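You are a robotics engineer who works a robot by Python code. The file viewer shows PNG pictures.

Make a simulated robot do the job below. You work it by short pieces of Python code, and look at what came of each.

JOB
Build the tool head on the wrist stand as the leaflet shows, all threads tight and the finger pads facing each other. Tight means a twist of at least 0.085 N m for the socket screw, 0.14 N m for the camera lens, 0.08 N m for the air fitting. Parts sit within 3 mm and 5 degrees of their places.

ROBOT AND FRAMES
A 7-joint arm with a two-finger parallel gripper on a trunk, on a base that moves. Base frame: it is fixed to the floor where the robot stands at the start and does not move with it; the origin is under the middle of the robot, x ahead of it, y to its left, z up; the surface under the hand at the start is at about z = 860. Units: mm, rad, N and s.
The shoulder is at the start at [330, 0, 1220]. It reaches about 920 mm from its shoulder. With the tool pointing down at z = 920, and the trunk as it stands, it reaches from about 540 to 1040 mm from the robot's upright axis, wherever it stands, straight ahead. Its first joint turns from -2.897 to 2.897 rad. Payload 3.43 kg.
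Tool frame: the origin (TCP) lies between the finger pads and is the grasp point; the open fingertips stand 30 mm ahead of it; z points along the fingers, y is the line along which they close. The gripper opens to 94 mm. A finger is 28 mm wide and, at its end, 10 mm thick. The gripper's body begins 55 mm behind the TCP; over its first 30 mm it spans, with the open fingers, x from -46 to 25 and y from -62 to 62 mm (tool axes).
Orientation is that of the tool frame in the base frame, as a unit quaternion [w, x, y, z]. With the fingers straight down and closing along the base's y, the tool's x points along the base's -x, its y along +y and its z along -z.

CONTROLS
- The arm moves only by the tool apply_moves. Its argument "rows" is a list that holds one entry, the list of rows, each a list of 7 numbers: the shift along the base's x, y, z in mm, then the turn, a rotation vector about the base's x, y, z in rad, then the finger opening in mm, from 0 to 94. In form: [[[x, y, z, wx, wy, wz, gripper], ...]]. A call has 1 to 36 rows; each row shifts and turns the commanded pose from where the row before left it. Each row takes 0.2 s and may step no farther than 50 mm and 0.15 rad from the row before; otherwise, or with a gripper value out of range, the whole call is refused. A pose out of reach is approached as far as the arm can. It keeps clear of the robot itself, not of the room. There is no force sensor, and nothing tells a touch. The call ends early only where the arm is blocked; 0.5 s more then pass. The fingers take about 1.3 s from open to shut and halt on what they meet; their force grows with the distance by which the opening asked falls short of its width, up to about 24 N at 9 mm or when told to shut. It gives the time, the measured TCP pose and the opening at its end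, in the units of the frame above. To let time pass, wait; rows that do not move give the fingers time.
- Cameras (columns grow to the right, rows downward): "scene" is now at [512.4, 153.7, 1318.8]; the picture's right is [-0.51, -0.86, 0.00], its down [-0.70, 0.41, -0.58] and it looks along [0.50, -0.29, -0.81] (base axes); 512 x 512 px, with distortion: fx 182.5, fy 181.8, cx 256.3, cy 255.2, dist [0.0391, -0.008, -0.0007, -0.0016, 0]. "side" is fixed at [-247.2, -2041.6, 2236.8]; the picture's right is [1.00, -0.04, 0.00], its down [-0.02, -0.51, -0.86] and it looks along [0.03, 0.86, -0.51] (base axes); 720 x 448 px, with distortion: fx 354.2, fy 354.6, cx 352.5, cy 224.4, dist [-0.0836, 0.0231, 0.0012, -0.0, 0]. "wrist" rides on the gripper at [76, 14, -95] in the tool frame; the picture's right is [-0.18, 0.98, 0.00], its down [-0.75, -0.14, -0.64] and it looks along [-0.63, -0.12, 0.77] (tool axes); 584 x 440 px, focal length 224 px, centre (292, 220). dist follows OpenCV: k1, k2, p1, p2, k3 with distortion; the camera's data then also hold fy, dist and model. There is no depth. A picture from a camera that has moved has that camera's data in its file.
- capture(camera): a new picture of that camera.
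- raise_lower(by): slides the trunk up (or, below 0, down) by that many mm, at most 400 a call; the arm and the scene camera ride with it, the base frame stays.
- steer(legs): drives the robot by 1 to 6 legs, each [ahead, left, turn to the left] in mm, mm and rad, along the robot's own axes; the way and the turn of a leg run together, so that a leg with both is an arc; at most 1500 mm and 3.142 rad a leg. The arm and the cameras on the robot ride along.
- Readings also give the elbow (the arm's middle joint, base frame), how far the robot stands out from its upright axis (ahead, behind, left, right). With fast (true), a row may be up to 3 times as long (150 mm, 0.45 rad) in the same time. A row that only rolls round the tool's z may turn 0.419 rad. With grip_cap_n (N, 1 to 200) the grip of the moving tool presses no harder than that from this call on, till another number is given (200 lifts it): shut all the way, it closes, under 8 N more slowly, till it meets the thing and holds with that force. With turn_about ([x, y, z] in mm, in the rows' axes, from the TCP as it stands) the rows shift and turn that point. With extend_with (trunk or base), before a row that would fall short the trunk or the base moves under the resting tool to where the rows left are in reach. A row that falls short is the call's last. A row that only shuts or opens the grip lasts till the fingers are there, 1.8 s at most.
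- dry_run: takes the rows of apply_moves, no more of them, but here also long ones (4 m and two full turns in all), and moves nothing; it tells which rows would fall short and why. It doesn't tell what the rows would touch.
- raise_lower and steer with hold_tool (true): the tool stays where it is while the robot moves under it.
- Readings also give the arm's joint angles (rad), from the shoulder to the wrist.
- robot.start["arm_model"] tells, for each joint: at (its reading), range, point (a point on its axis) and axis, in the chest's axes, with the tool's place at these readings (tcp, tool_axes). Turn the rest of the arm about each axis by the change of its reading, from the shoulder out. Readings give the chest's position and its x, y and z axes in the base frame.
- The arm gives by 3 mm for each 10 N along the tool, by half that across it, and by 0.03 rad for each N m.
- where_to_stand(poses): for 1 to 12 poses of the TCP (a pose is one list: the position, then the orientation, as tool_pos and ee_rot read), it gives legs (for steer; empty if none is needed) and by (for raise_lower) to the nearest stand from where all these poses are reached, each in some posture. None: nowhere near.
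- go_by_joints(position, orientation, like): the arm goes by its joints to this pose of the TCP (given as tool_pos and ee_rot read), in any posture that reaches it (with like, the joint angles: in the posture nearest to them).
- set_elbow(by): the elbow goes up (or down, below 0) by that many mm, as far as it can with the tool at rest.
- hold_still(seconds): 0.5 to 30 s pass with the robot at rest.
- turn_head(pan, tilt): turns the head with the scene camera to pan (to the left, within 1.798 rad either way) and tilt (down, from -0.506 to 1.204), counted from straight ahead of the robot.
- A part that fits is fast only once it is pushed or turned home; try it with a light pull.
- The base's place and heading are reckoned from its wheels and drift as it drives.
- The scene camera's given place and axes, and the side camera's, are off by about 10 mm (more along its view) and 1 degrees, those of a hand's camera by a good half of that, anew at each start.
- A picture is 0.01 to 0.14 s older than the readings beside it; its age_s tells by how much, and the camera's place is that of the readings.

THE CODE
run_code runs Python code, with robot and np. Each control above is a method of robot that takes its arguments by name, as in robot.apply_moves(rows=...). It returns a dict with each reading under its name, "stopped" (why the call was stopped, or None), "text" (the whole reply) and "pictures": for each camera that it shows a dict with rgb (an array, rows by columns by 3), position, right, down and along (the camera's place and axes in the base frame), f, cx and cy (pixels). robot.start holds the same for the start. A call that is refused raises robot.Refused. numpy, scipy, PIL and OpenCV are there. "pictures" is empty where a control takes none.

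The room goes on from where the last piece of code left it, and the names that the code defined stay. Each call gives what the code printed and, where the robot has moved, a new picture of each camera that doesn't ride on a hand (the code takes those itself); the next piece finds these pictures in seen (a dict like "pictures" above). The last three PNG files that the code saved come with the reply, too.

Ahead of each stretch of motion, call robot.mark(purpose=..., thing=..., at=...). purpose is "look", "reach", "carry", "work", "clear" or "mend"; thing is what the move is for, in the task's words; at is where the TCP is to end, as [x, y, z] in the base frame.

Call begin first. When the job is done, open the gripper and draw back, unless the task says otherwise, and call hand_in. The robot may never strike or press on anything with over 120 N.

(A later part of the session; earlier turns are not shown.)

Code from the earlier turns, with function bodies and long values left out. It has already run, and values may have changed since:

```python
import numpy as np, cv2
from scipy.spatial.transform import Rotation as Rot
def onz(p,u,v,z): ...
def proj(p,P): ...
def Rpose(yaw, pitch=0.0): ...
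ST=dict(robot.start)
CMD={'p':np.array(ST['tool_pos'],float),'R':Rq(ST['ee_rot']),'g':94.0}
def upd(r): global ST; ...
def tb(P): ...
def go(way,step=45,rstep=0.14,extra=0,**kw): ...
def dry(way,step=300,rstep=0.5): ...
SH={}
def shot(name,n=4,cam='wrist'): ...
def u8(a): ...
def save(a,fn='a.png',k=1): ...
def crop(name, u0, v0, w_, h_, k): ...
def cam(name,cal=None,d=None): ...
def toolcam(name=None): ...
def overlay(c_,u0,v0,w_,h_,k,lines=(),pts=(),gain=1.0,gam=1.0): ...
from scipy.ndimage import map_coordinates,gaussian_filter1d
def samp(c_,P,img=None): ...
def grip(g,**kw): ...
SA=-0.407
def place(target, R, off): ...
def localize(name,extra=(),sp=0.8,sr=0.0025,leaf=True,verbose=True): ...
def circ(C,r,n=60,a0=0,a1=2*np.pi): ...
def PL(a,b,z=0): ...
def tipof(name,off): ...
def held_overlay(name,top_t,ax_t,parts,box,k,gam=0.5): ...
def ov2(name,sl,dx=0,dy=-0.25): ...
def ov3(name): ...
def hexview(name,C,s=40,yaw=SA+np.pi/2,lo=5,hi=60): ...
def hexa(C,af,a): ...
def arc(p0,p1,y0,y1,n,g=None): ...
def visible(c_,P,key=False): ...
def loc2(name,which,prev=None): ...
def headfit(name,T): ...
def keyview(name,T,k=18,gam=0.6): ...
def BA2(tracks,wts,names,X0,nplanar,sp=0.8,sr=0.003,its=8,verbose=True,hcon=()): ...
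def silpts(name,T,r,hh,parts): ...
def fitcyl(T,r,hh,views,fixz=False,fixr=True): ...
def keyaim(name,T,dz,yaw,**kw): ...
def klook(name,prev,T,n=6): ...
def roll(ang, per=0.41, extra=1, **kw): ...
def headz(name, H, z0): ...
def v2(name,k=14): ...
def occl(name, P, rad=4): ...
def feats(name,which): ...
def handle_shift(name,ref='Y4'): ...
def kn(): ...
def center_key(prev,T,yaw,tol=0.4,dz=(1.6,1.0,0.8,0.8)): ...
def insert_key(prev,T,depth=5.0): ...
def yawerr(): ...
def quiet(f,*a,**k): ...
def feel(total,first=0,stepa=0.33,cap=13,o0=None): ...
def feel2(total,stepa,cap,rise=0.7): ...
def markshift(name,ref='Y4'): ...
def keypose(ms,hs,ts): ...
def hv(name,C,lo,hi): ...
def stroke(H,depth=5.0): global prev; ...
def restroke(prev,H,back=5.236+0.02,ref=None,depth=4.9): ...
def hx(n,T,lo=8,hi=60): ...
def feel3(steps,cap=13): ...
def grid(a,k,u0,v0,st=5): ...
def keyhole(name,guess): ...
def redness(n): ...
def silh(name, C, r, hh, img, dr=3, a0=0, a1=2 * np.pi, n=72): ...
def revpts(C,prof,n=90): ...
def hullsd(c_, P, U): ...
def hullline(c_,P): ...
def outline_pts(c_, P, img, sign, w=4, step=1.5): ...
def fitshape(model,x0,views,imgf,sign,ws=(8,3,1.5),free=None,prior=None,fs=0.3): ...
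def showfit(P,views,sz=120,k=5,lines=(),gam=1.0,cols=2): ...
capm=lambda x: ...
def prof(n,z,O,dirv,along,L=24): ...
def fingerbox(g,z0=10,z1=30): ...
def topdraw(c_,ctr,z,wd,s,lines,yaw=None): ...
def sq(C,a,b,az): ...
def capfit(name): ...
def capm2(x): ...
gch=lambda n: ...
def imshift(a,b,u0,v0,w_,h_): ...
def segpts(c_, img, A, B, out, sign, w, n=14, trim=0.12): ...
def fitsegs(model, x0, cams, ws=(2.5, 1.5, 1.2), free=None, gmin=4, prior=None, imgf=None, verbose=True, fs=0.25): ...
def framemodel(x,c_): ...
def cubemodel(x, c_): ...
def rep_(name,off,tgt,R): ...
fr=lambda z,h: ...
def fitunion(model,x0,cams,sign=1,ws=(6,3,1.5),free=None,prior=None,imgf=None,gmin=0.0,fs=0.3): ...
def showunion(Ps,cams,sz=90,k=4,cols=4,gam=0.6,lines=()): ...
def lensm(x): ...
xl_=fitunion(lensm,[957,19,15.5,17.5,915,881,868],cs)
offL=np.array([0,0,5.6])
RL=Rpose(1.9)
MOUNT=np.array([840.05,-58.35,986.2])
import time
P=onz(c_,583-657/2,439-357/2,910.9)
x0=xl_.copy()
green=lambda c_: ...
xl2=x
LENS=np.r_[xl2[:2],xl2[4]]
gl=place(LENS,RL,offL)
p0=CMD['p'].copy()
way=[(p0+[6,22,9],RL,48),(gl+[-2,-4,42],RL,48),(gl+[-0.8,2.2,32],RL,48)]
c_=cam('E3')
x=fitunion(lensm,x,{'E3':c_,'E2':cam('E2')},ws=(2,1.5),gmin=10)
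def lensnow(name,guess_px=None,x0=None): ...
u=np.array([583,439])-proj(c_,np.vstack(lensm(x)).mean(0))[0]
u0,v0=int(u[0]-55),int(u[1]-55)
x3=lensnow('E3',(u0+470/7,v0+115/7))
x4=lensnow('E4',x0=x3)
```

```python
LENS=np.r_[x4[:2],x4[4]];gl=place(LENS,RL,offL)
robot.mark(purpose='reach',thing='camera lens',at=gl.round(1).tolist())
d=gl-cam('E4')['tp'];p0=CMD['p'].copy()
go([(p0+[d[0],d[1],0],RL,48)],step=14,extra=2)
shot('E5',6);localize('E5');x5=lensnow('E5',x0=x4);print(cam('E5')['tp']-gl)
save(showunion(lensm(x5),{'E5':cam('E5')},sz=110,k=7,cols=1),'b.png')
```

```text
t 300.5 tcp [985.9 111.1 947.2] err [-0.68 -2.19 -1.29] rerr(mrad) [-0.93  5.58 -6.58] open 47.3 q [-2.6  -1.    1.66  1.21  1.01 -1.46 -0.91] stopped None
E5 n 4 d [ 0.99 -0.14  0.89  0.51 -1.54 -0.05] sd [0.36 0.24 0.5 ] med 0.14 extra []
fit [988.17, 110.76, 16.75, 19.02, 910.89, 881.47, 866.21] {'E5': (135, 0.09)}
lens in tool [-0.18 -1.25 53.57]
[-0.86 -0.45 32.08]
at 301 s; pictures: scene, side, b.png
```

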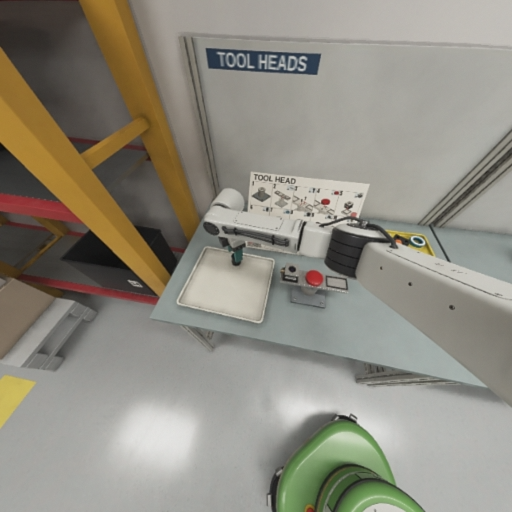

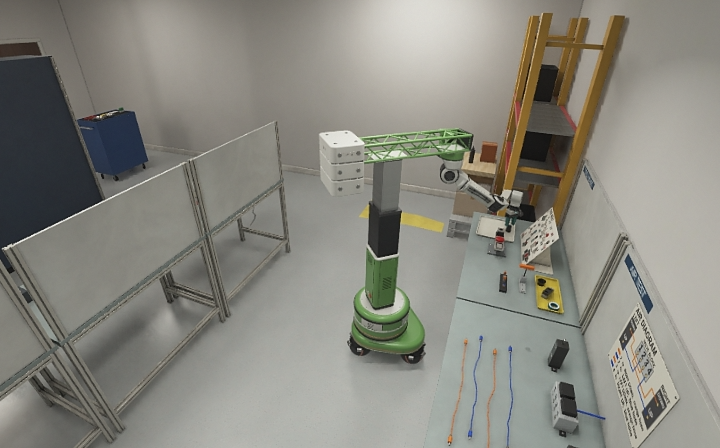

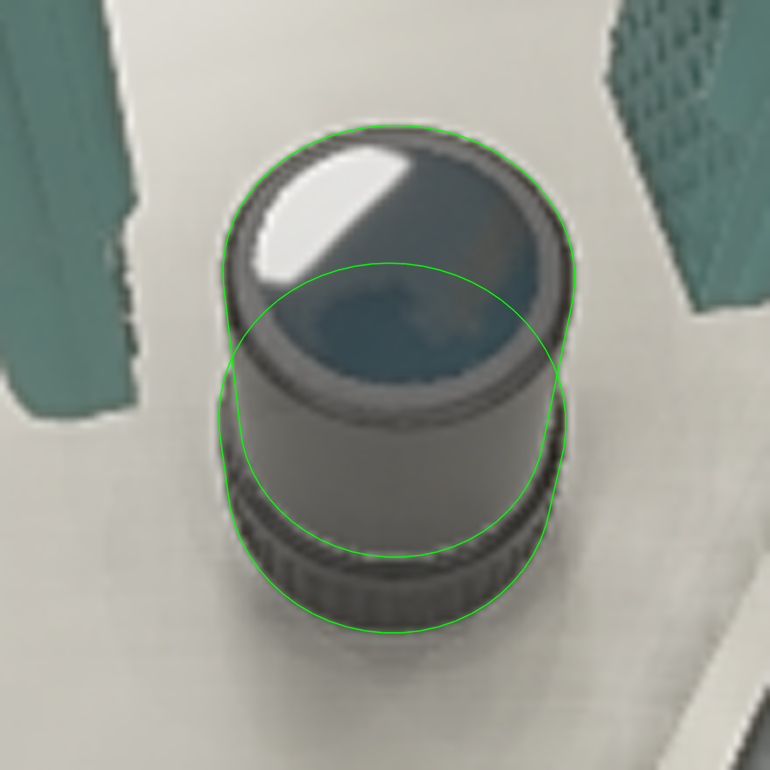

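```python
c_=cam('E5');e=c_['tR']@np.array([-0.18,-1.25,0])
go([(CMD['p']+[0.7*e[0],0.7*e[1],-32],None,None)],step=14,extra=2)
shot('E6',6);localize('E6');x6=lensnow('E6',x0=x5);print(cam('E6')['tp']-gl)
save(showunion(lensm(x6),{'E6':cam('E6')},sz=120,k=7,cols=1),'b.png')
```

```text
t 301.6 tcp [986.2 112.2 916.7] err [-1.17 -1.48  0.21] rerr(mrad) [-0.93  5.58 -6.58] open 47.3 q [-2.64 -0.98  1.65  1.11  1.01 -1.38 -0.95] stopped None
E6 n 3 d [ 0.91  0.12  0.83  0.04 -0.85  0.79] sd [0.36 0.22 0.58] med 0.11 extra []
fit [987.9, 110.9, 16.75, 19.02, 910.89, 881.47, 866.21] {'E6': (163, 0.21)}
lens in tool [ 0.62  0.4  22.58]
[0.08 0.92 1.09]
at 302 s; pictures: scene, side, b.png
```

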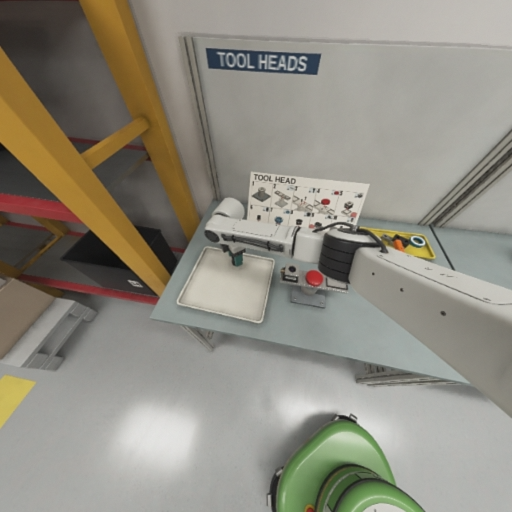

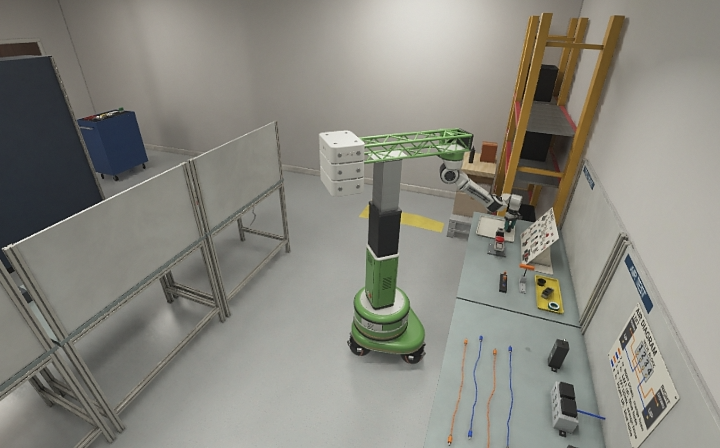

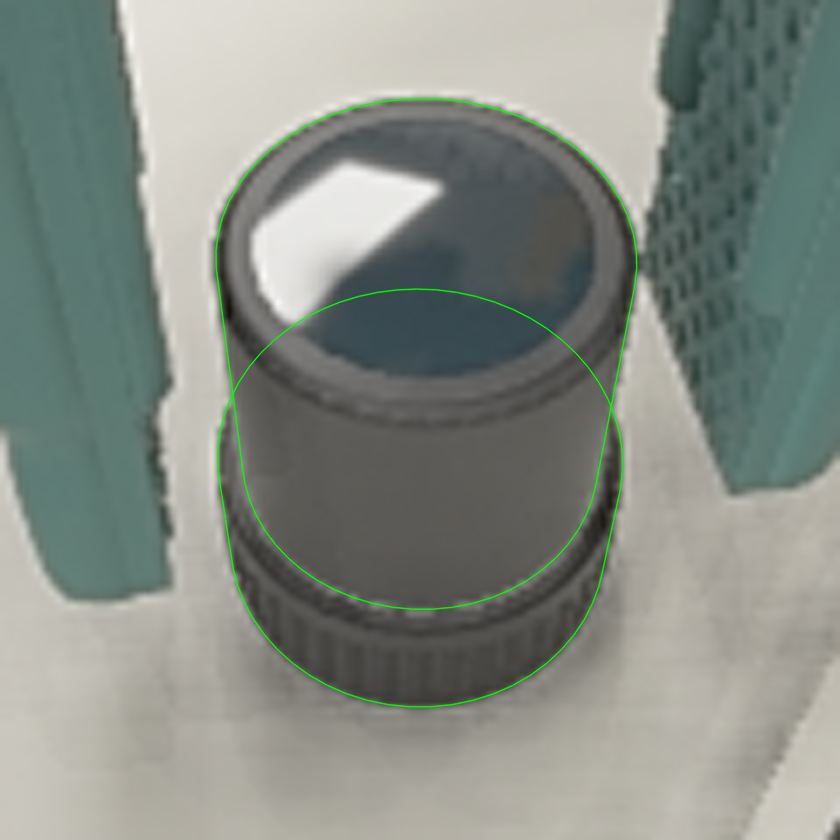

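```python
grip(0)
shot('E7',6);localize('E7');x7=lensnow('E7',x0=x6)
def lenst(x):
    # tool frame: x,y at the knurl's underside, z of it, tilt about y, r1, r2
    cx,cy,z,ty,r1,r2=x;R=Rot.from_rotvec([0,ty,0]).as_matrix()
    return [np.array([cx,cy,z])+revpts([0,0],[(r1-0.4,-44.7),(r1,-44.3),(r1,-15.2)],60)@R.T,np.array([cx,cy,z])+revpts([0,0],[(r2,-15.2),(r2,0)],60)@R.T]
xt=fitunion(lenst,[0.5,0,51,0,16.8,19.05],{'E7':toolcam('E7')},free=[0,1,2],ws=(3,1.5),gmin=10)
xt2=fitunion(lenst,[0.5,0,51.3,0,16.8,19.05],{'E7':toolcam('E7')},free=[0,1,4,5],ws=(3,1.5),gmin=10)
save(showunion(lenst(xt),{'E7':toolcam('E7')},sz=120,k=7,cols=1),'b.png')
```

```text
t 302.6 tcp [987.3 111.9 916.3] err [-0.07 -1.78 -0.19] rerr(mrad) [-0.93  5.58 -5.41] open 33.6 q [-2.64 -0.98  1.65  1.1   1.01 -1.38 -0.95] stopped None
E7 n 3 d [ 0.8  -0.47  1.04  0.17 -0.89  0.27] sd [0.36 0.21 0.59] med 0.17 extra []
fit [989.01, 110.72, 16.75, 19.02, 910.89, 881.47, 866.21] {'E7': (110, 0.1)}
lens in tool [ 0.56 -0.34 22.06]
fit [0.79, -0.31, 50.28, 0.0, 16.8, 19.05] {'E7': (110, 0.11)}
fit [0.17, -0.43, 51.3, 0.0, 17.13, 19.19] {'E7': (110, 0.11)}
at 303 s; pictures: scene, side, b.png
```

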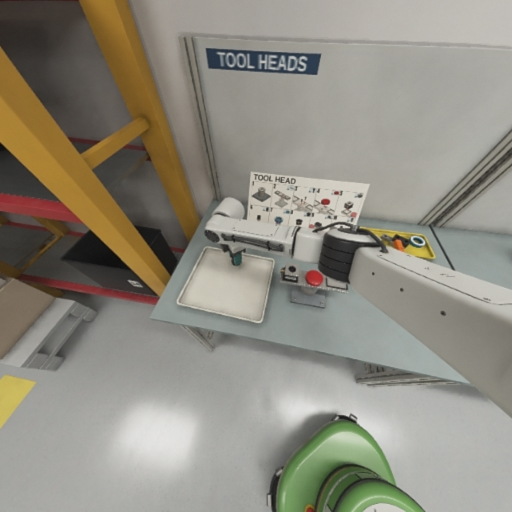

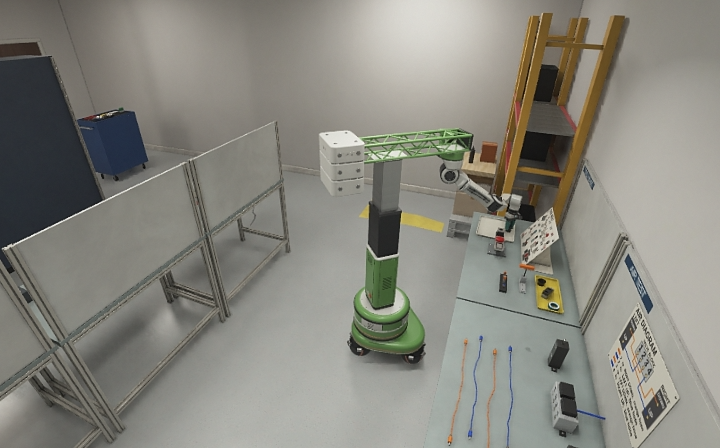

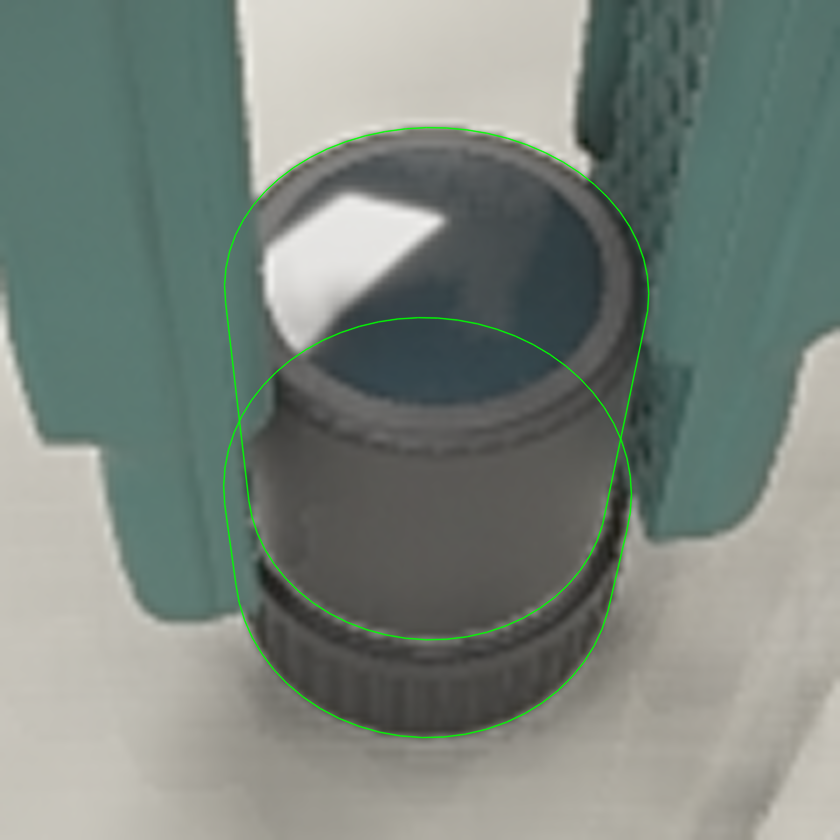

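```python
offLb=np.array([0.4,-0.3,55.3]);Y0=3.7;R0=Rpose(Y0)
fin=place(MOUNT,R0,offLb);robot.mark(purpose='carry',thing='camera lens',at=fin.round(1).tolist())
p0=CMD['p'].copy()
way=[(p0+[-2,-1,25],Rpose(2.0),None),(p0+[-35,-35,115],Rpose(2.5),None),(np.array([885,-5,1075.]),Rpose(3.15),None),(fin+[2,5,26],Rpose(3.62),None),(fin+[-0.3,1.8,6.5],R0,None)]
dry(way)
go(way,extra=2)
shot('E8',6);loc2('E8',['sFL','sFR','sBL','sBR']);c_=cam('E8');d=rep_('E8',offLb,MOUNT,R0)
save(SH['E8']['rgb'][::-1,::-1],'a.png',2)
def cubelines(): return [(sq(MOUNT,43.8,43.8,SA),(0,200,255)),(circ(MOUNT,12.65),(0,200,255))]
save(overlay(c_,240,180,130,140,7,cubelines()+[(hullline(c_,P@c_['tR'].T+c_['tp']),(0,255,0)) for P in lenst(xt)],gam=0.7),'b.png')
```

```text
6 every row is in reach
t 306.2 tcp [ 839.6  -58.  1046.6] err [ 0.03 -0.98 -1.4 ] rerr(mrad) [-6.32  0.27 -5.38] open 33.6 q [-1.84 -1.04  1.42  2.15  1.04 -1.74 -2.56] stopped None
['sBL', 'sBR'] E8 n 33 d [ 1.3  -0.8   0.86 -2.87 -2.94  2.1 ] sd [0.28 0.17 0.24] med 0.09 extra [0.22 0.18]
d [ 1.37 -0.48  6.35] n,t 1.45 0.1 rot mrad [-7.7 -2.5 -1.2] zerr -0.15
at 306 s; pictures: scene, side, a.png, b.png
```

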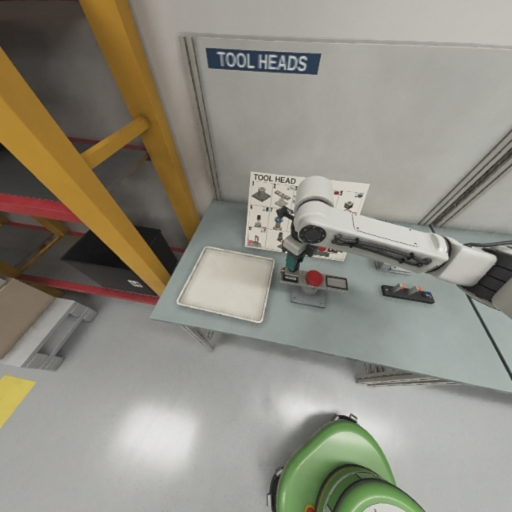

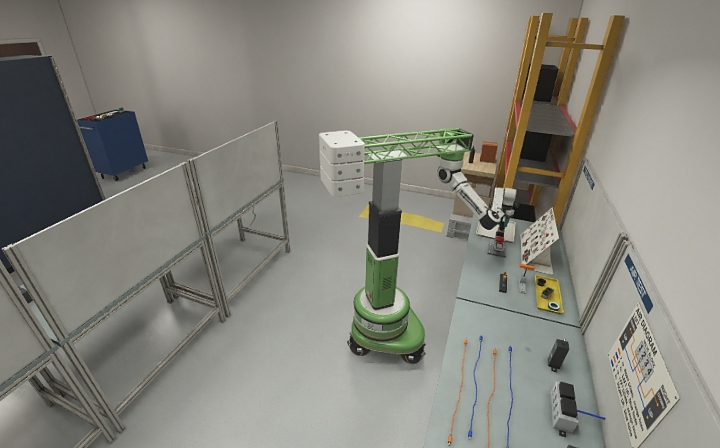

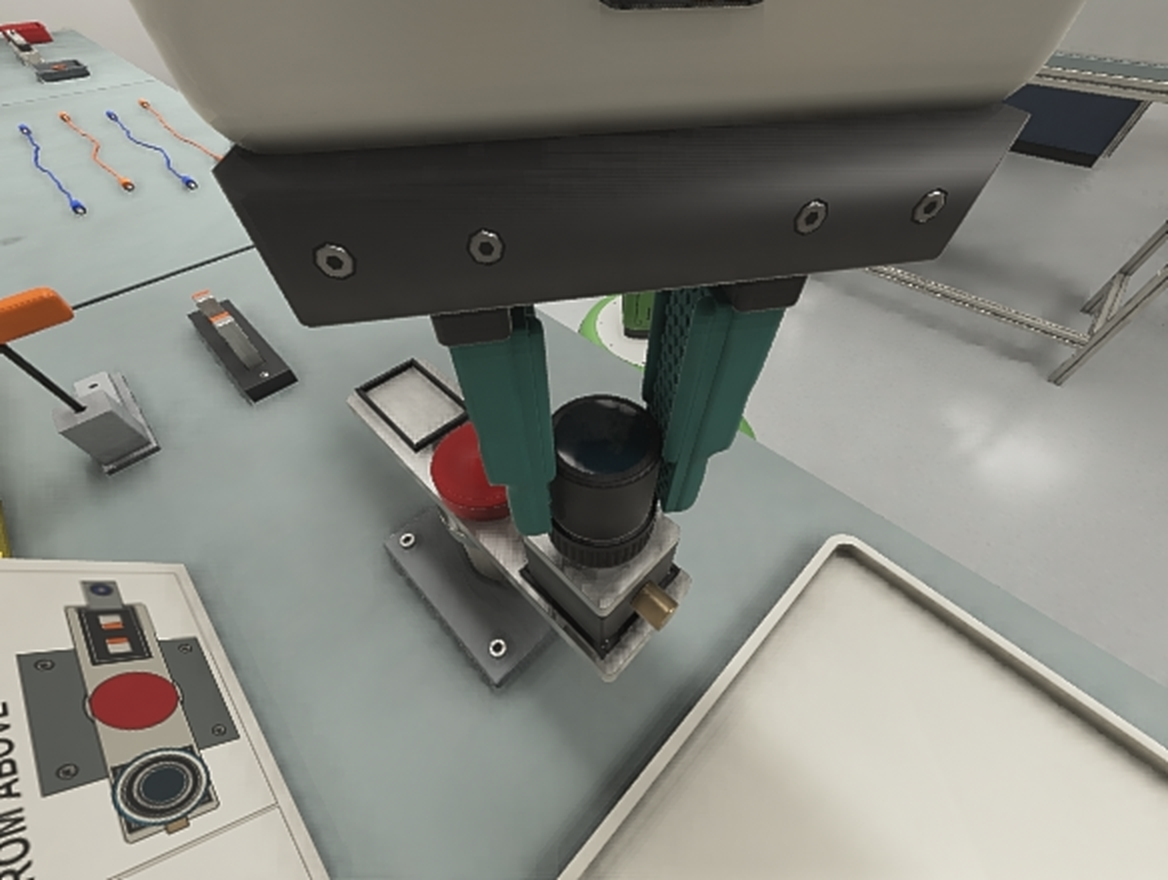

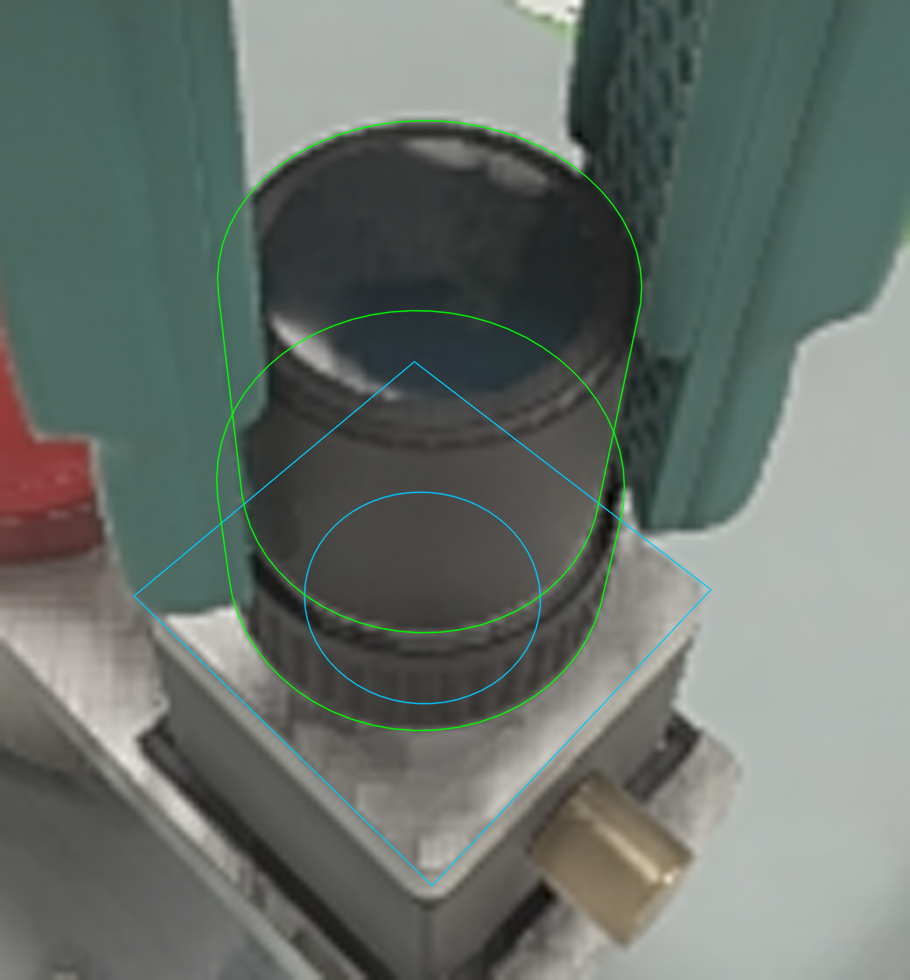

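```python
SK=['sFL','sFR','sBL','sBR']
go([(CMD['p']+[-0.75*d[0],-0.75*d[1],-(d[2]-1.8)],None,None)],extra=2)
shot('E9',6);loc2('E9',SK,'E8');c_=cam('E9');d=rep_('E9',offLb,MOUNT,R0)
def lensview(name):
    c_=cam(name);return overlay(c_,240,180,130,140,7,cubelines()[:1]+[(hullline(c_,P@c_['tR'].T+c_['tp']),(0,255,0)) for P in lenst(xt)],gam=0.7)
save(lensview('E9'),'b.png')
```

```text
t 306.9 tcp [ 839.4  -59.2 1043.7] err [ 0.86 -2.54  0.25] rerr(mrad) [-6.32  0.27 -5.38] open 33.6 q [-1.83 -1.03  1.41  2.14  1.03 -1.74 -2.56] stopped None
['sBL', 'sBR'] E9 n 33 d [ 0.1   0.01 -0.04  0.26 -0.9  -0.7 ] sd [0.27 0.17 0.24] med 0.1 extra [0.16 0.2 ]
d [ 0.29 -0.18  2.04] n,t 0.34 -0.05 rot mrad [-5.6 -2.3 -4.1] zerr 0.09
at 307 s; pictures: scene, side, b.png
```

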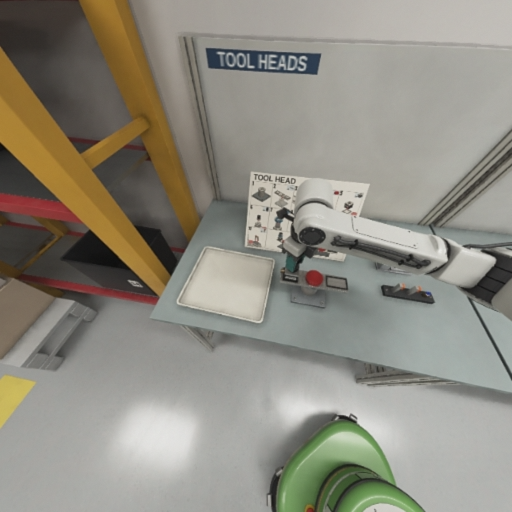

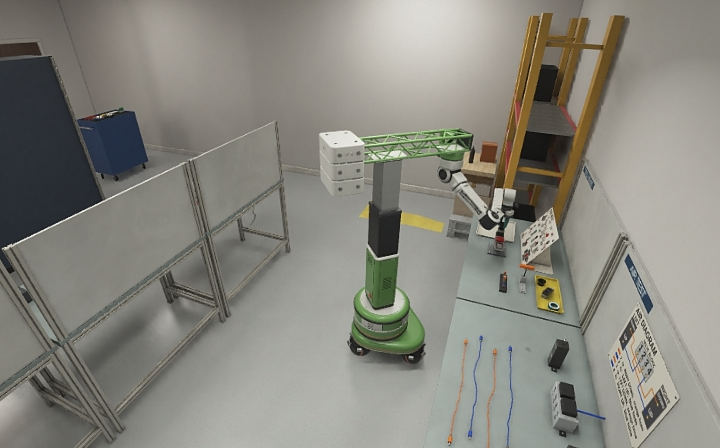

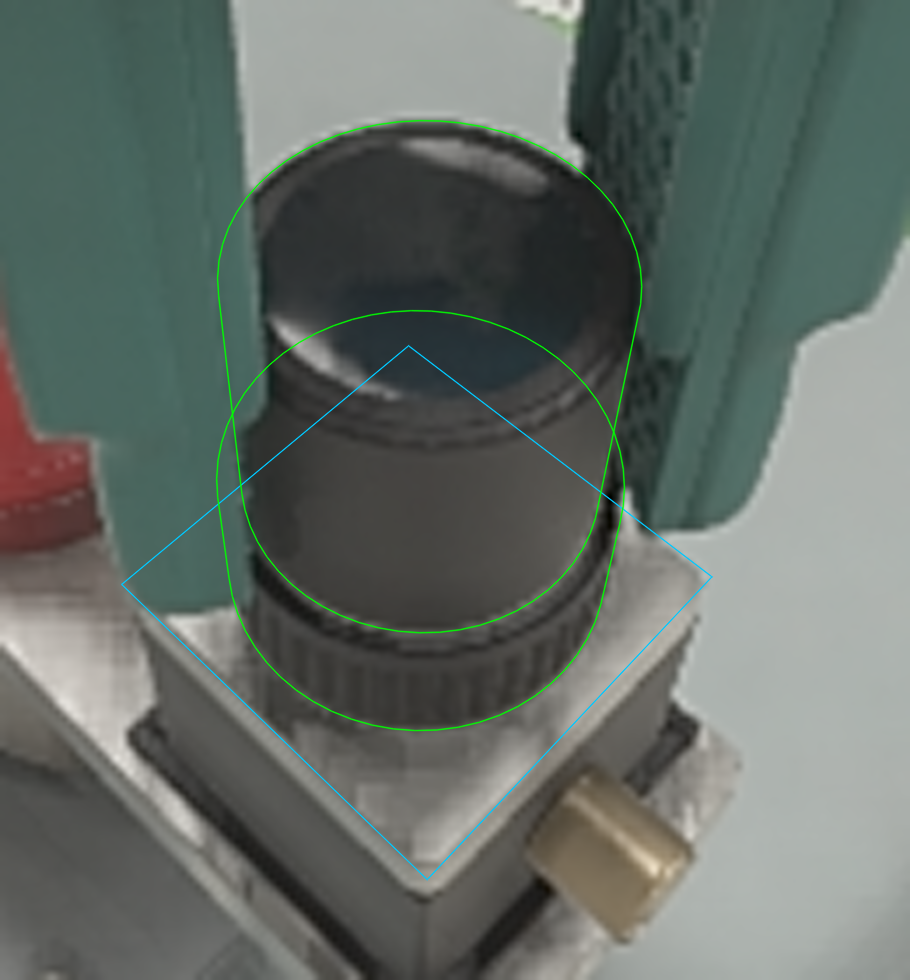

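```python
go([(CMD['p']+[-0.15,0.1,-(d[2]+2.3)],None,None)],extra=2,step=2.2)
shot('E10',6);loc2('E10',SK,'E9');c_=cam('E10');d=rep_('E10',offLb,MOUNT,R0)
save(lensview('E10'),'b.png')
```

```text
t 307.8 tcp [ 837.2  -58.8 1040.2] err [-1.19 -2.24  1.09] rerr(mrad) [-4.4   0.82 -5.38] open 33.6 q [-1.83 -1.03  1.4   2.14  1.03 -1.73 -2.56] stopped None
['sBL', 'sBR'] E10 n 32 d [ 1.15  0.05 -0.3   1.48 -2.71 -0.45] sd [0.27 0.16 0.24] med 0.09 extra [0.13 0.16]
d [-0.3  -0.13 -1.01] n,t -0.22 -0.24 rot mrad [-4.6  0.  -4.6] zerr 1.38
at 308 s; pictures: scene, side, b.png
```

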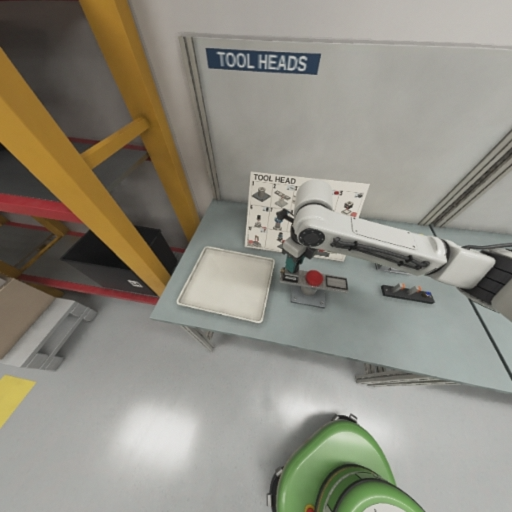

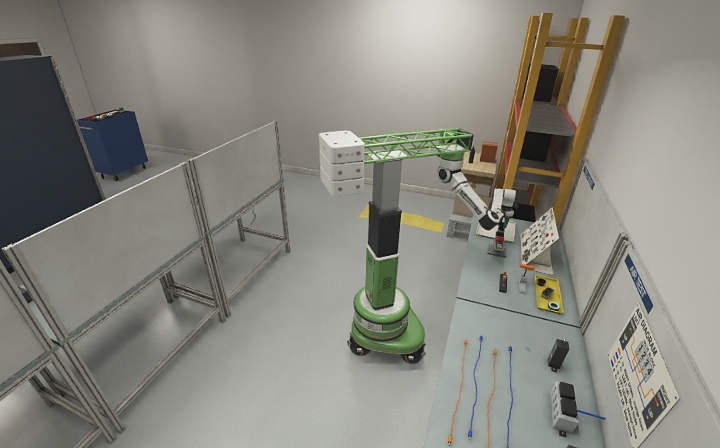

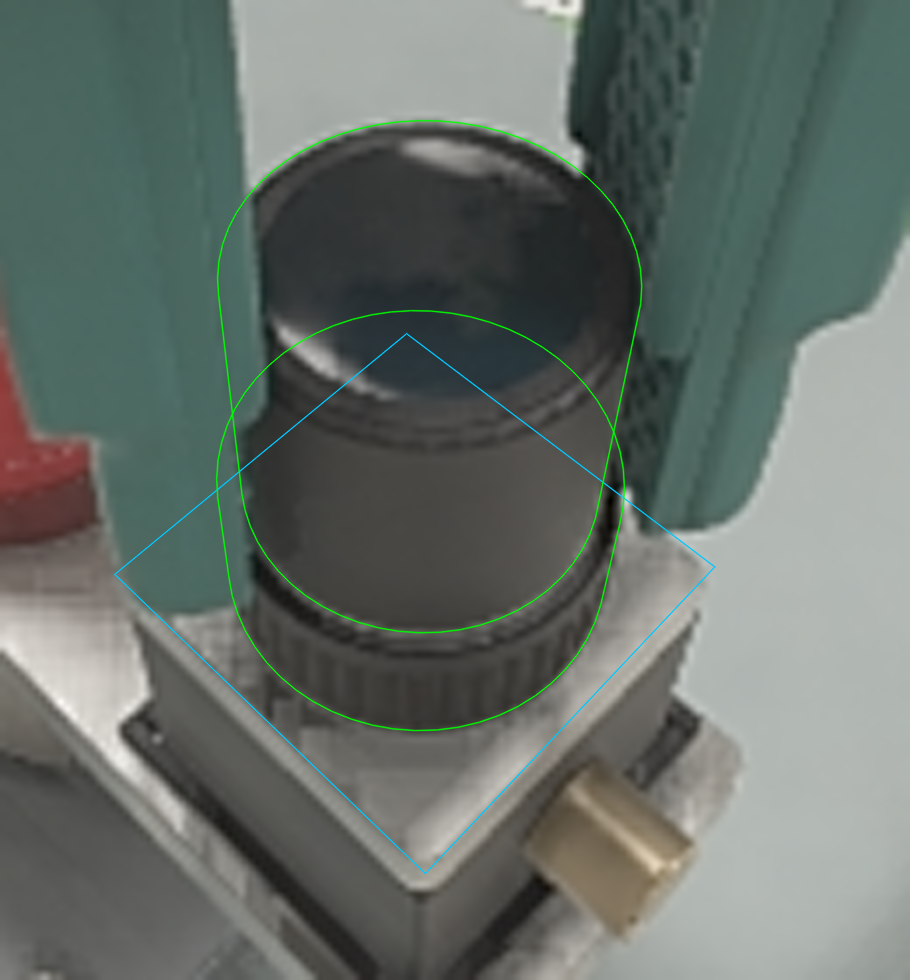

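```python
def knurl(name,off=(0.6,-0.3),zs=(39,49),r=19.05):
    c_=toolcam(name);an=np.linspace(-0.75,1.0,176);z=np.linspace(zs[0],zs[1],8)
    P=np.stack(np.broadcast_arrays(off[0]+r*np.cos(an)[None],off[1]+r*np.sin(an)[None],z[:,None]),-1)
    p=samp(c_,P).mean(0);p=p/gaussian_filter1d(p,14)-1
    F=np.array([(p*np.hanning(len(p))*np.exp(-1j*k*an)).sum() for k in range(20,70)]);k=20+np.abs(F).argmax()
    return k,np.abs(F).max().round(2),round(float(np.angle(F[k-20]))/k,4)
for n in ['E7','E8','E9','E10']: print(knurl(n))
robot.mark(purpose='work',thing='camera lens',at=(fin-[0,0,4]).round(1).tolist())
go([(CMD['p']+[0,0,-0.7],None,None)],grip_cap_n=15)
roll(2.54,extra=1)
shot('E11',6);loc2('E11',SK,'D7');d=rep_('E11',offLb,MOUNT,CMD['R']);print(knurl('E11'))
save(lensview('E11'),'b.png')
```

```text
(np.int64(42), np.float64(2.84), np.float64(0.031))
(np.int64(42), np.float64(3.83), np.float64(0.0191))
(np.int64(42), np.float64(3.96), np.float64(0.0175))
(np.int64(42), np.float64(3.43), np.float64(0.0196))
t 308.5 tcp [ 837.2  -58.8 1040.2] err [-1.19 -2.24  1.79] rerr(mrad) [-4.4   0.82 -5.38] open 33.1 q [-1.83 -1.03  1.4   2.14  1.03 -1.73 -2.56] stopped None
t 310.4 tcp [ 839.4  -57.5 1040. ] err [ 1.01 -0.94  1.59] rerr(mrad) [ 4.44  0.52 -6.75] open 33.1 q [-1.82 -0.91  1.48  2.13  0.95 -1.84 -0.09] stopped None
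['sFL'] E11 n 63 d [ 0.22 -0.12  0.74 -0.22 -1.62  4.43] sd [0.12 0.15 0.19] med 0.05 extra [0.07]
d [-0.24  0.02 -0.93] n,t -0.23 -0.07 rot mrad [ 4.8 -0.3  0.6] zerr 2.16
(np.int64(41), np.float64(2.29), np.float64(0.0323))
at 310 s; pictures: scene, side, b.png
```

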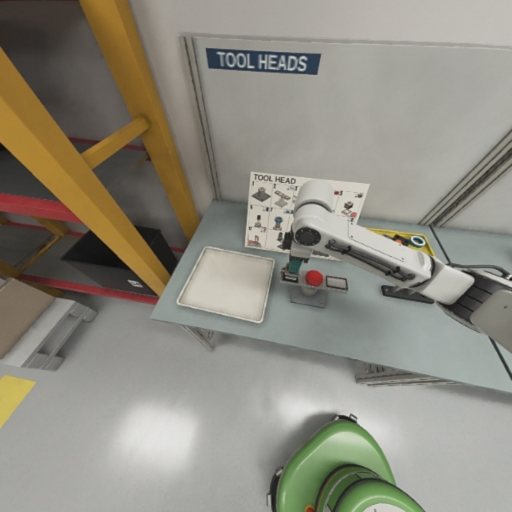

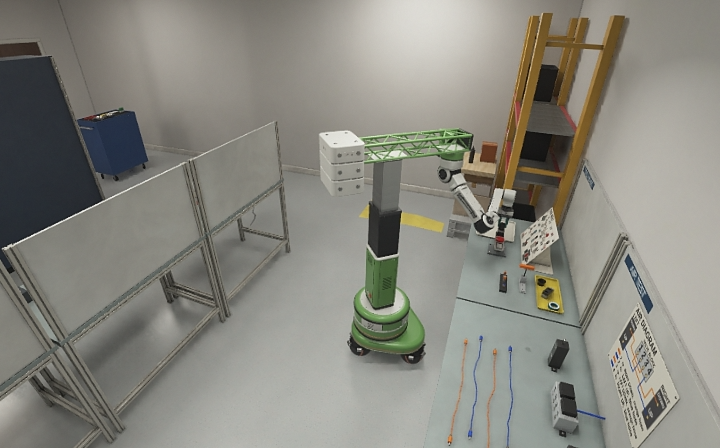

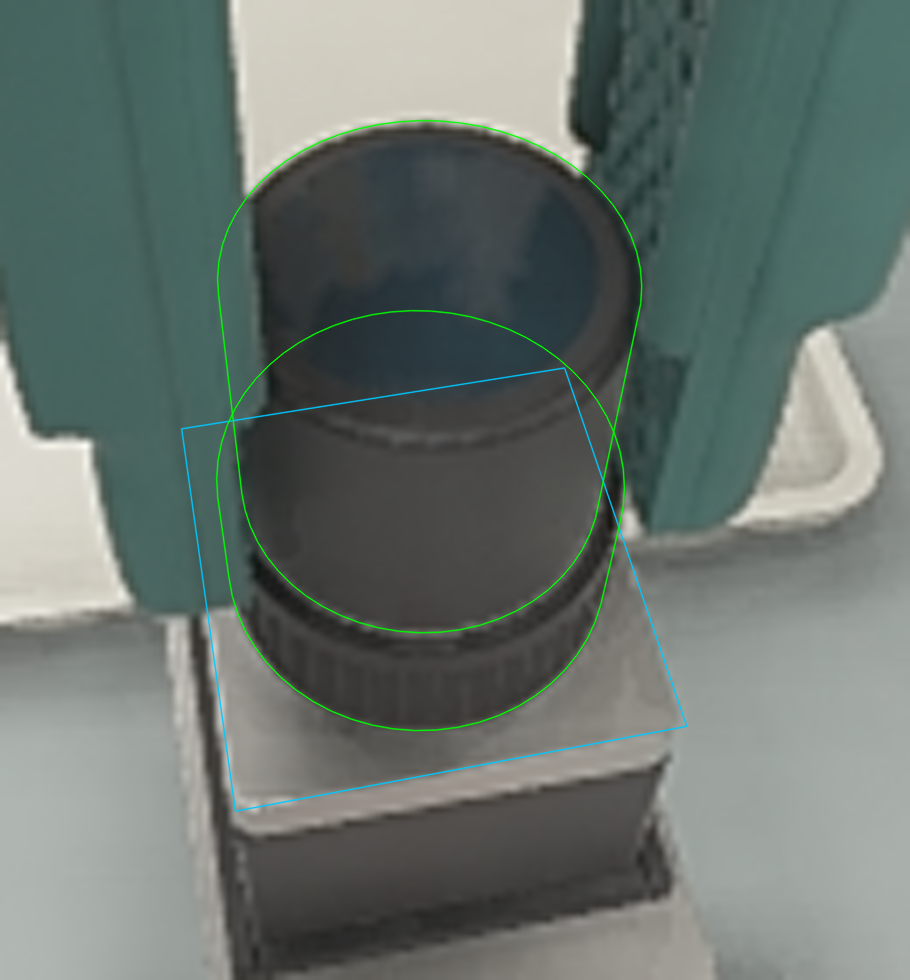

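```python
roll(2.87,extra=1)
shot('E12',6);loc2('E12',SK);d=rep_('E12',offLb,MOUNT,CMD['R']);print(knurl('E12'),ST["joints allow a turn about the tool's z of"])
save(SH['E12']['rgb'][::-1,::-1],'a.png',1.6);save(lensview('E12'),'b.png')
```

```text
t 312.1 tcp [ 837.6  -59.1 1039.5] err [-0.79 -2.54  1.09] rerr(mrad) [-0.59 -8.47 -5.23] open 33.1 q [-1.83 -0.83  1.53  2.13  0.89 -1.91  2.73] stopped None
['sFL', 'sBL'] E12 n 69 d [ 1.31  0.48 -0.23  0.6   1.62 18.05] sd [0.16 0.11 0.16] med 0.07 extra [0.3  0.32]
d [-0.14  0.02 -1.54] n,t -0.13 -0.03 rot mrad [-0.3 -6.7  9.9] zerr 1.54
(np.int64(41), np.float64(3.45), np.float64(0.0114)) [0.349, -5.934]
at 312 s; pictures: scene, side, a.png, b.png
```

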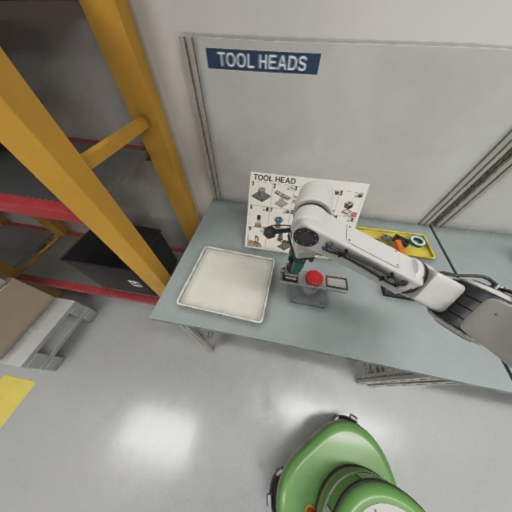

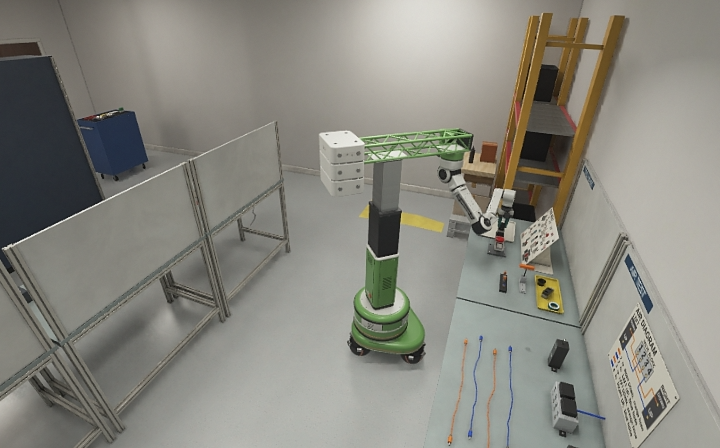

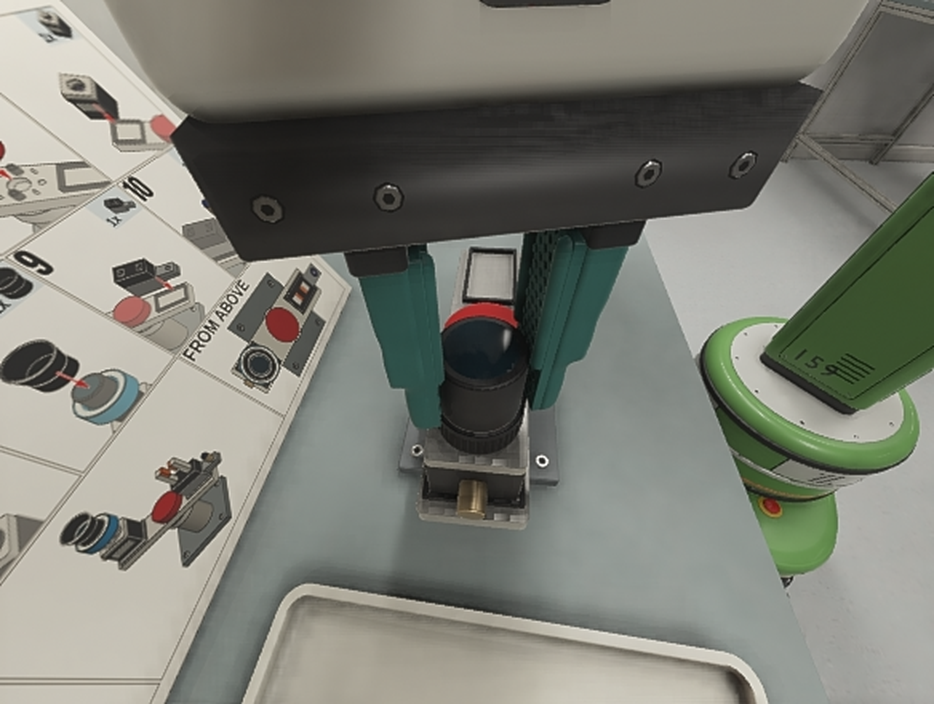

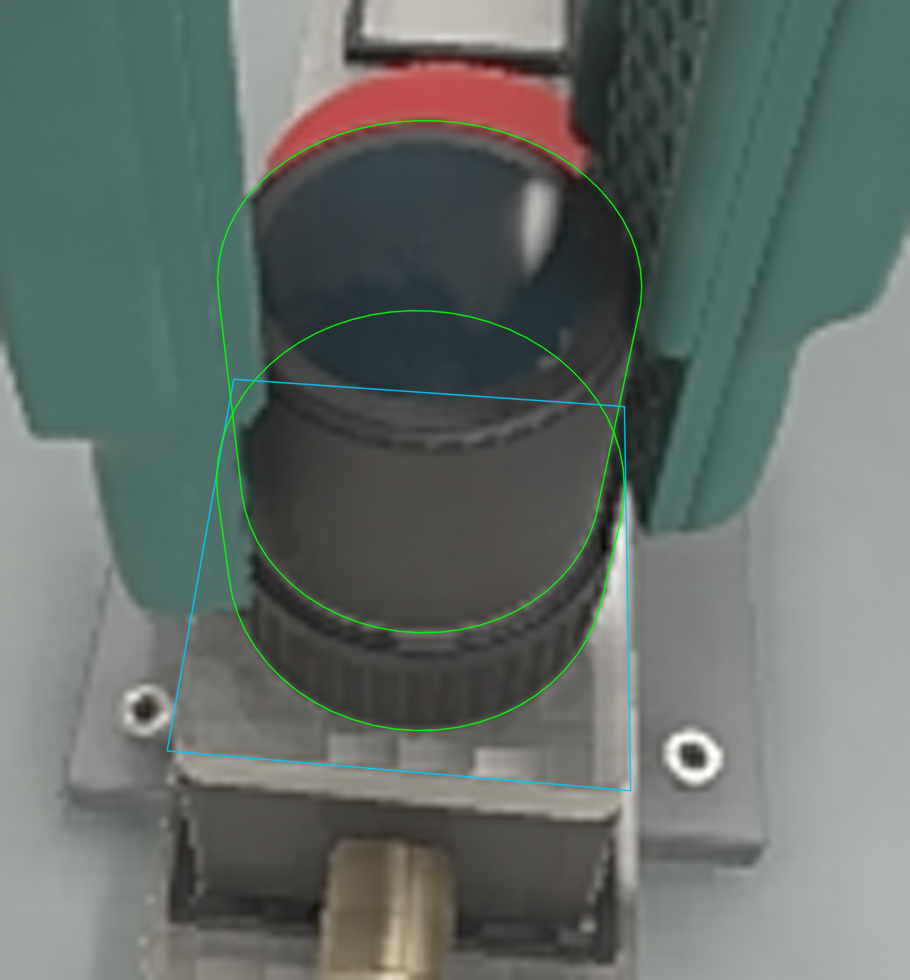

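```python
def lensax(name,zt=None,free=[0,1]):
    # lens on the mount, seen from this view
    c_=cam(name);zt=LZ if zt is None else zt
    def m(x): return [revpts(x[:2],[(16.5,x[2]),(16.9,x[2]-0.4),(16.9,x[2]-29.5)],60),revpts(x[:2],[(19.1,x[2]-29.5),(19.1,x[2]-44.7)],60)]
    x=fitunion(m,[MOUNT[0],MOUNT[1],zt],{name:c_},free=free,ws=(2.5,1.5),gmin=8)
    e=c_['tR'].T@(np.r_[MOUNT[:2],zt-15]-c_['tp']);print('mount axis in tool',e.round(2),'lens top z',round(x[2],2));return e,x
LZ=MOUNT[2]-1.54+4.3+44.7
grip(43,grip_cap_n=15)
roll(-5.4,extra=2)
shot('E13',6);loc2('E13',SK,'E10');e,x=lensax('E13',free=[2]);save(lensview('E13'),'b.png')
```

```text
t 313.1 tcp [ 839.1  -58.1 1037.9] err [ 0.71 -1.54 -0.51] rerr(mrad) [-0.59 -8.47 -5.23] open 43.3 q [-1.82 -0.83  1.53  2.13  0.89 -1.9   2.73] stopped None
t 316.4 tcp [ 839.2  -57.7 1038.4] err [ 0.81 -1.14 -0.01] rerr(mrad) [-8.24 -0.24 -3.62] open 43.3 q [-1.83 -1.05  1.39  2.14  1.03 -1.71 -2.54] stopped None
['sBL', 'sBR'] E13 n 30 d [-0.15 -0.59  0.45 -0.35 -1.89  2.35] sd [0.27 0.16 0.24] med 0.07 extra [0.07 0.05]
fit [840.05, -58.35, 1033.82] {'E13': (154, 0.21)}
mount axis in tool [ 0.38 -0.13 19.92] lens top z 1033.82
at 316 s; pictures: scene, side, b.png
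```

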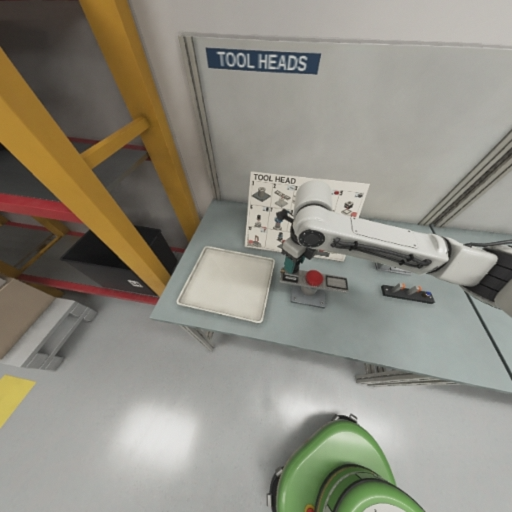

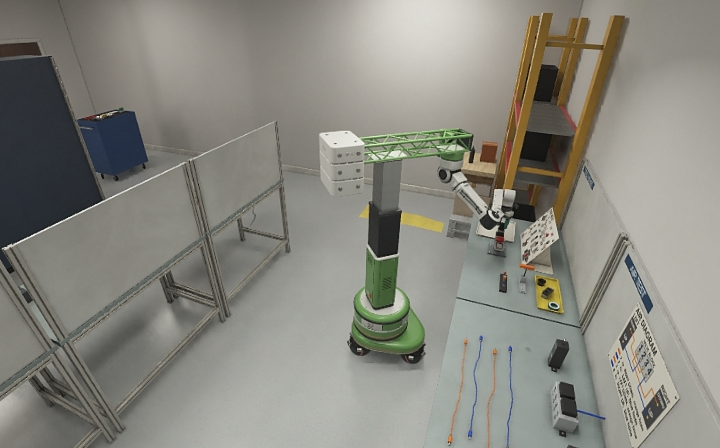

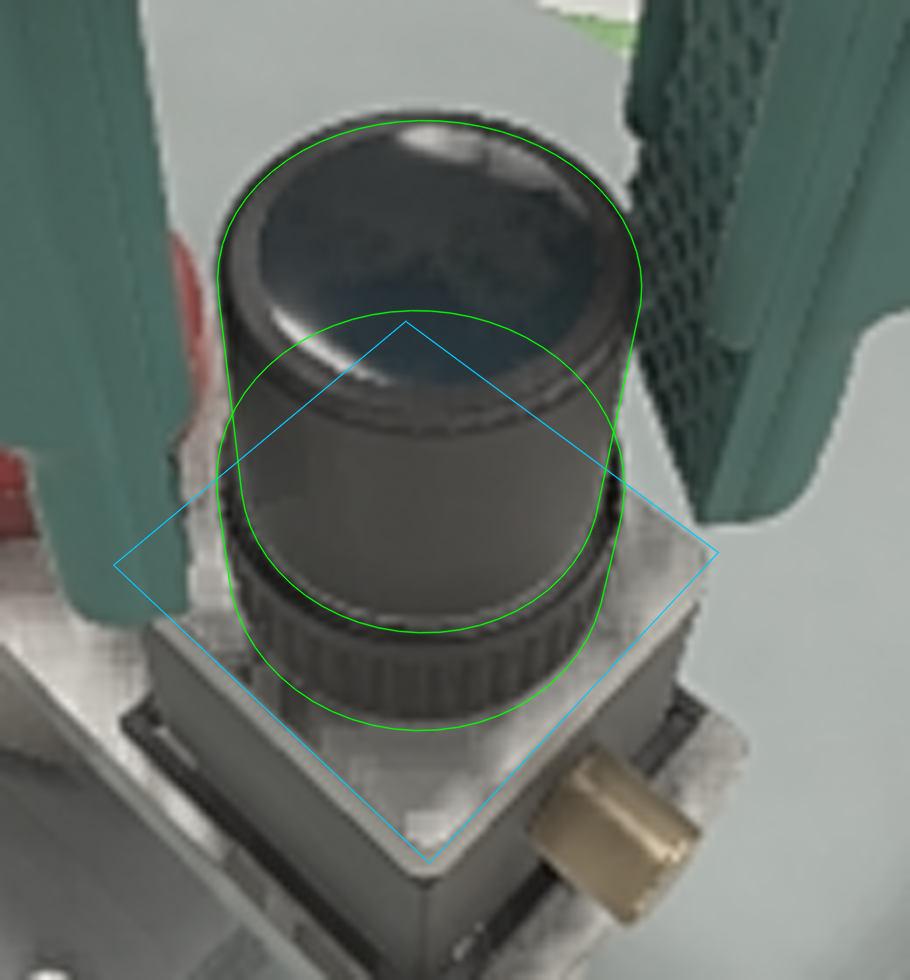

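```python
def knurl(name,zs=(38,46),k=41.5):
    c_=toolcam(name);an=np.linspace(-0.75,1.0,176);z=np.linspace(zs[0],zs[1],8);r=19.05;off=(0.4,-0.3)
    P=np.stack(np.broadcast_arrays(off[0]+r*np.cos(an)[None],off[1]+r*np.sin(an)[None],z[:,None]),-1)
    p=samp(c_,P).mean(0);p=p/gaussian_filter1d(p,14)-1
    F=(p*np.hanning(len(p))*np.exp(-1j*k*(an-0.2))).sum();return round(abs(F),2),round(float(np.angle(F))/k,4)
ec=[13]
def en(): ec[0]+=1;return 'E%d'%ec[0]
def stroke(cap=15,ang=5.4):
    grip(0,grip_cap_n=cap);a=en();shot(a,3);print('knurl before',knurl(a))
    roll(ang,extra=1);b=en();shot(b,6);loc2(b,SK,'E12');print('knurl after',knurl(b),'tcp z',cam(b)['tp'][2].round(2),'lens in hand',imshift(a,b,275,190,55,20))
    return a,b
def rewind(ang=5.4):
    grip(43);roll(-ang,extra=2);n=en();shot(n,6);loc2(n,SK,'E13');e,x=lensax(n,free=[2]);return n,e,x
a,b=stroke()
n,e,x=rewind();LZ=x[2]
save(np.hstack([crop(a,255,185,95,110,5),crop(b,255,185,95,110,5),crop(n,255,185,95,110,5)]))
```

```text
t 317.6 tcp [ 839.5  -57.7 1038.3] err [ 1.11 -1.14 -0.11] rerr(mrad) [-6.32  0.3  -1.7 ] open 33.3 q [-1.83 -1.05  1.39  2.14  1.04 -1.71 -2.54] stopped None
knurl before (np.float64(3.72), -0.0069)
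t 320.8 tcp [ 839.2  -57.6 1037.7] err [ 0.81 -1.04 -0.71] rerr(mrad) [-4.72 -6.76 -3.71] open 33.2 q [-1.83 -0.81  1.54  2.12  0.87 -1.92  2.71] stopped None
['sFL', 'sBL'] E15 n 70 d [ 0.84 -0.    0.28 -0.06 -0.38 15.2 ] sd [0.16 0.11 0.16] med 0.08 extra [0.29 0.08]
knurl after (np.float64(3.52), -0.0114) tcp z 1038.48 lens in hand [-0.01 -0.64]
t 321.6 tcp [ 837.5  -59.  1038.6] err [-0.89 -2.44  0.19] rerr(mrad) [-1.71 -4.14 -5.23] open 43.3 q [-1.83 -0.81  1.54  2.12  0.87 -1.92  2.71] stopped None
t 324.9 tcp [ 837.3  -59.4 1039. ] err [-1.09 -2.84  0.59] rerr(mrad) [-1.38 -2.47 -3.62] open 43.3 q [-1.83 -1.03  1.39  2.14  1.02 -1.72 -2.55] stopped None
['sBL', 'sBR'] E16 n 30 d [ 0.65  0.84  0.01  0.39 -0.88  0.61] sd [0.27 0.16 0.24] med 0.08 extra [0.19 0.26]
fit [840.05, -58.35, 1033.51] {'E16': (150, 0.23)}
mount axis in tool [ 0.68  0.3  19.87] lens top z 1033.51
at 325 s; pictures: scene, side, a.png
```

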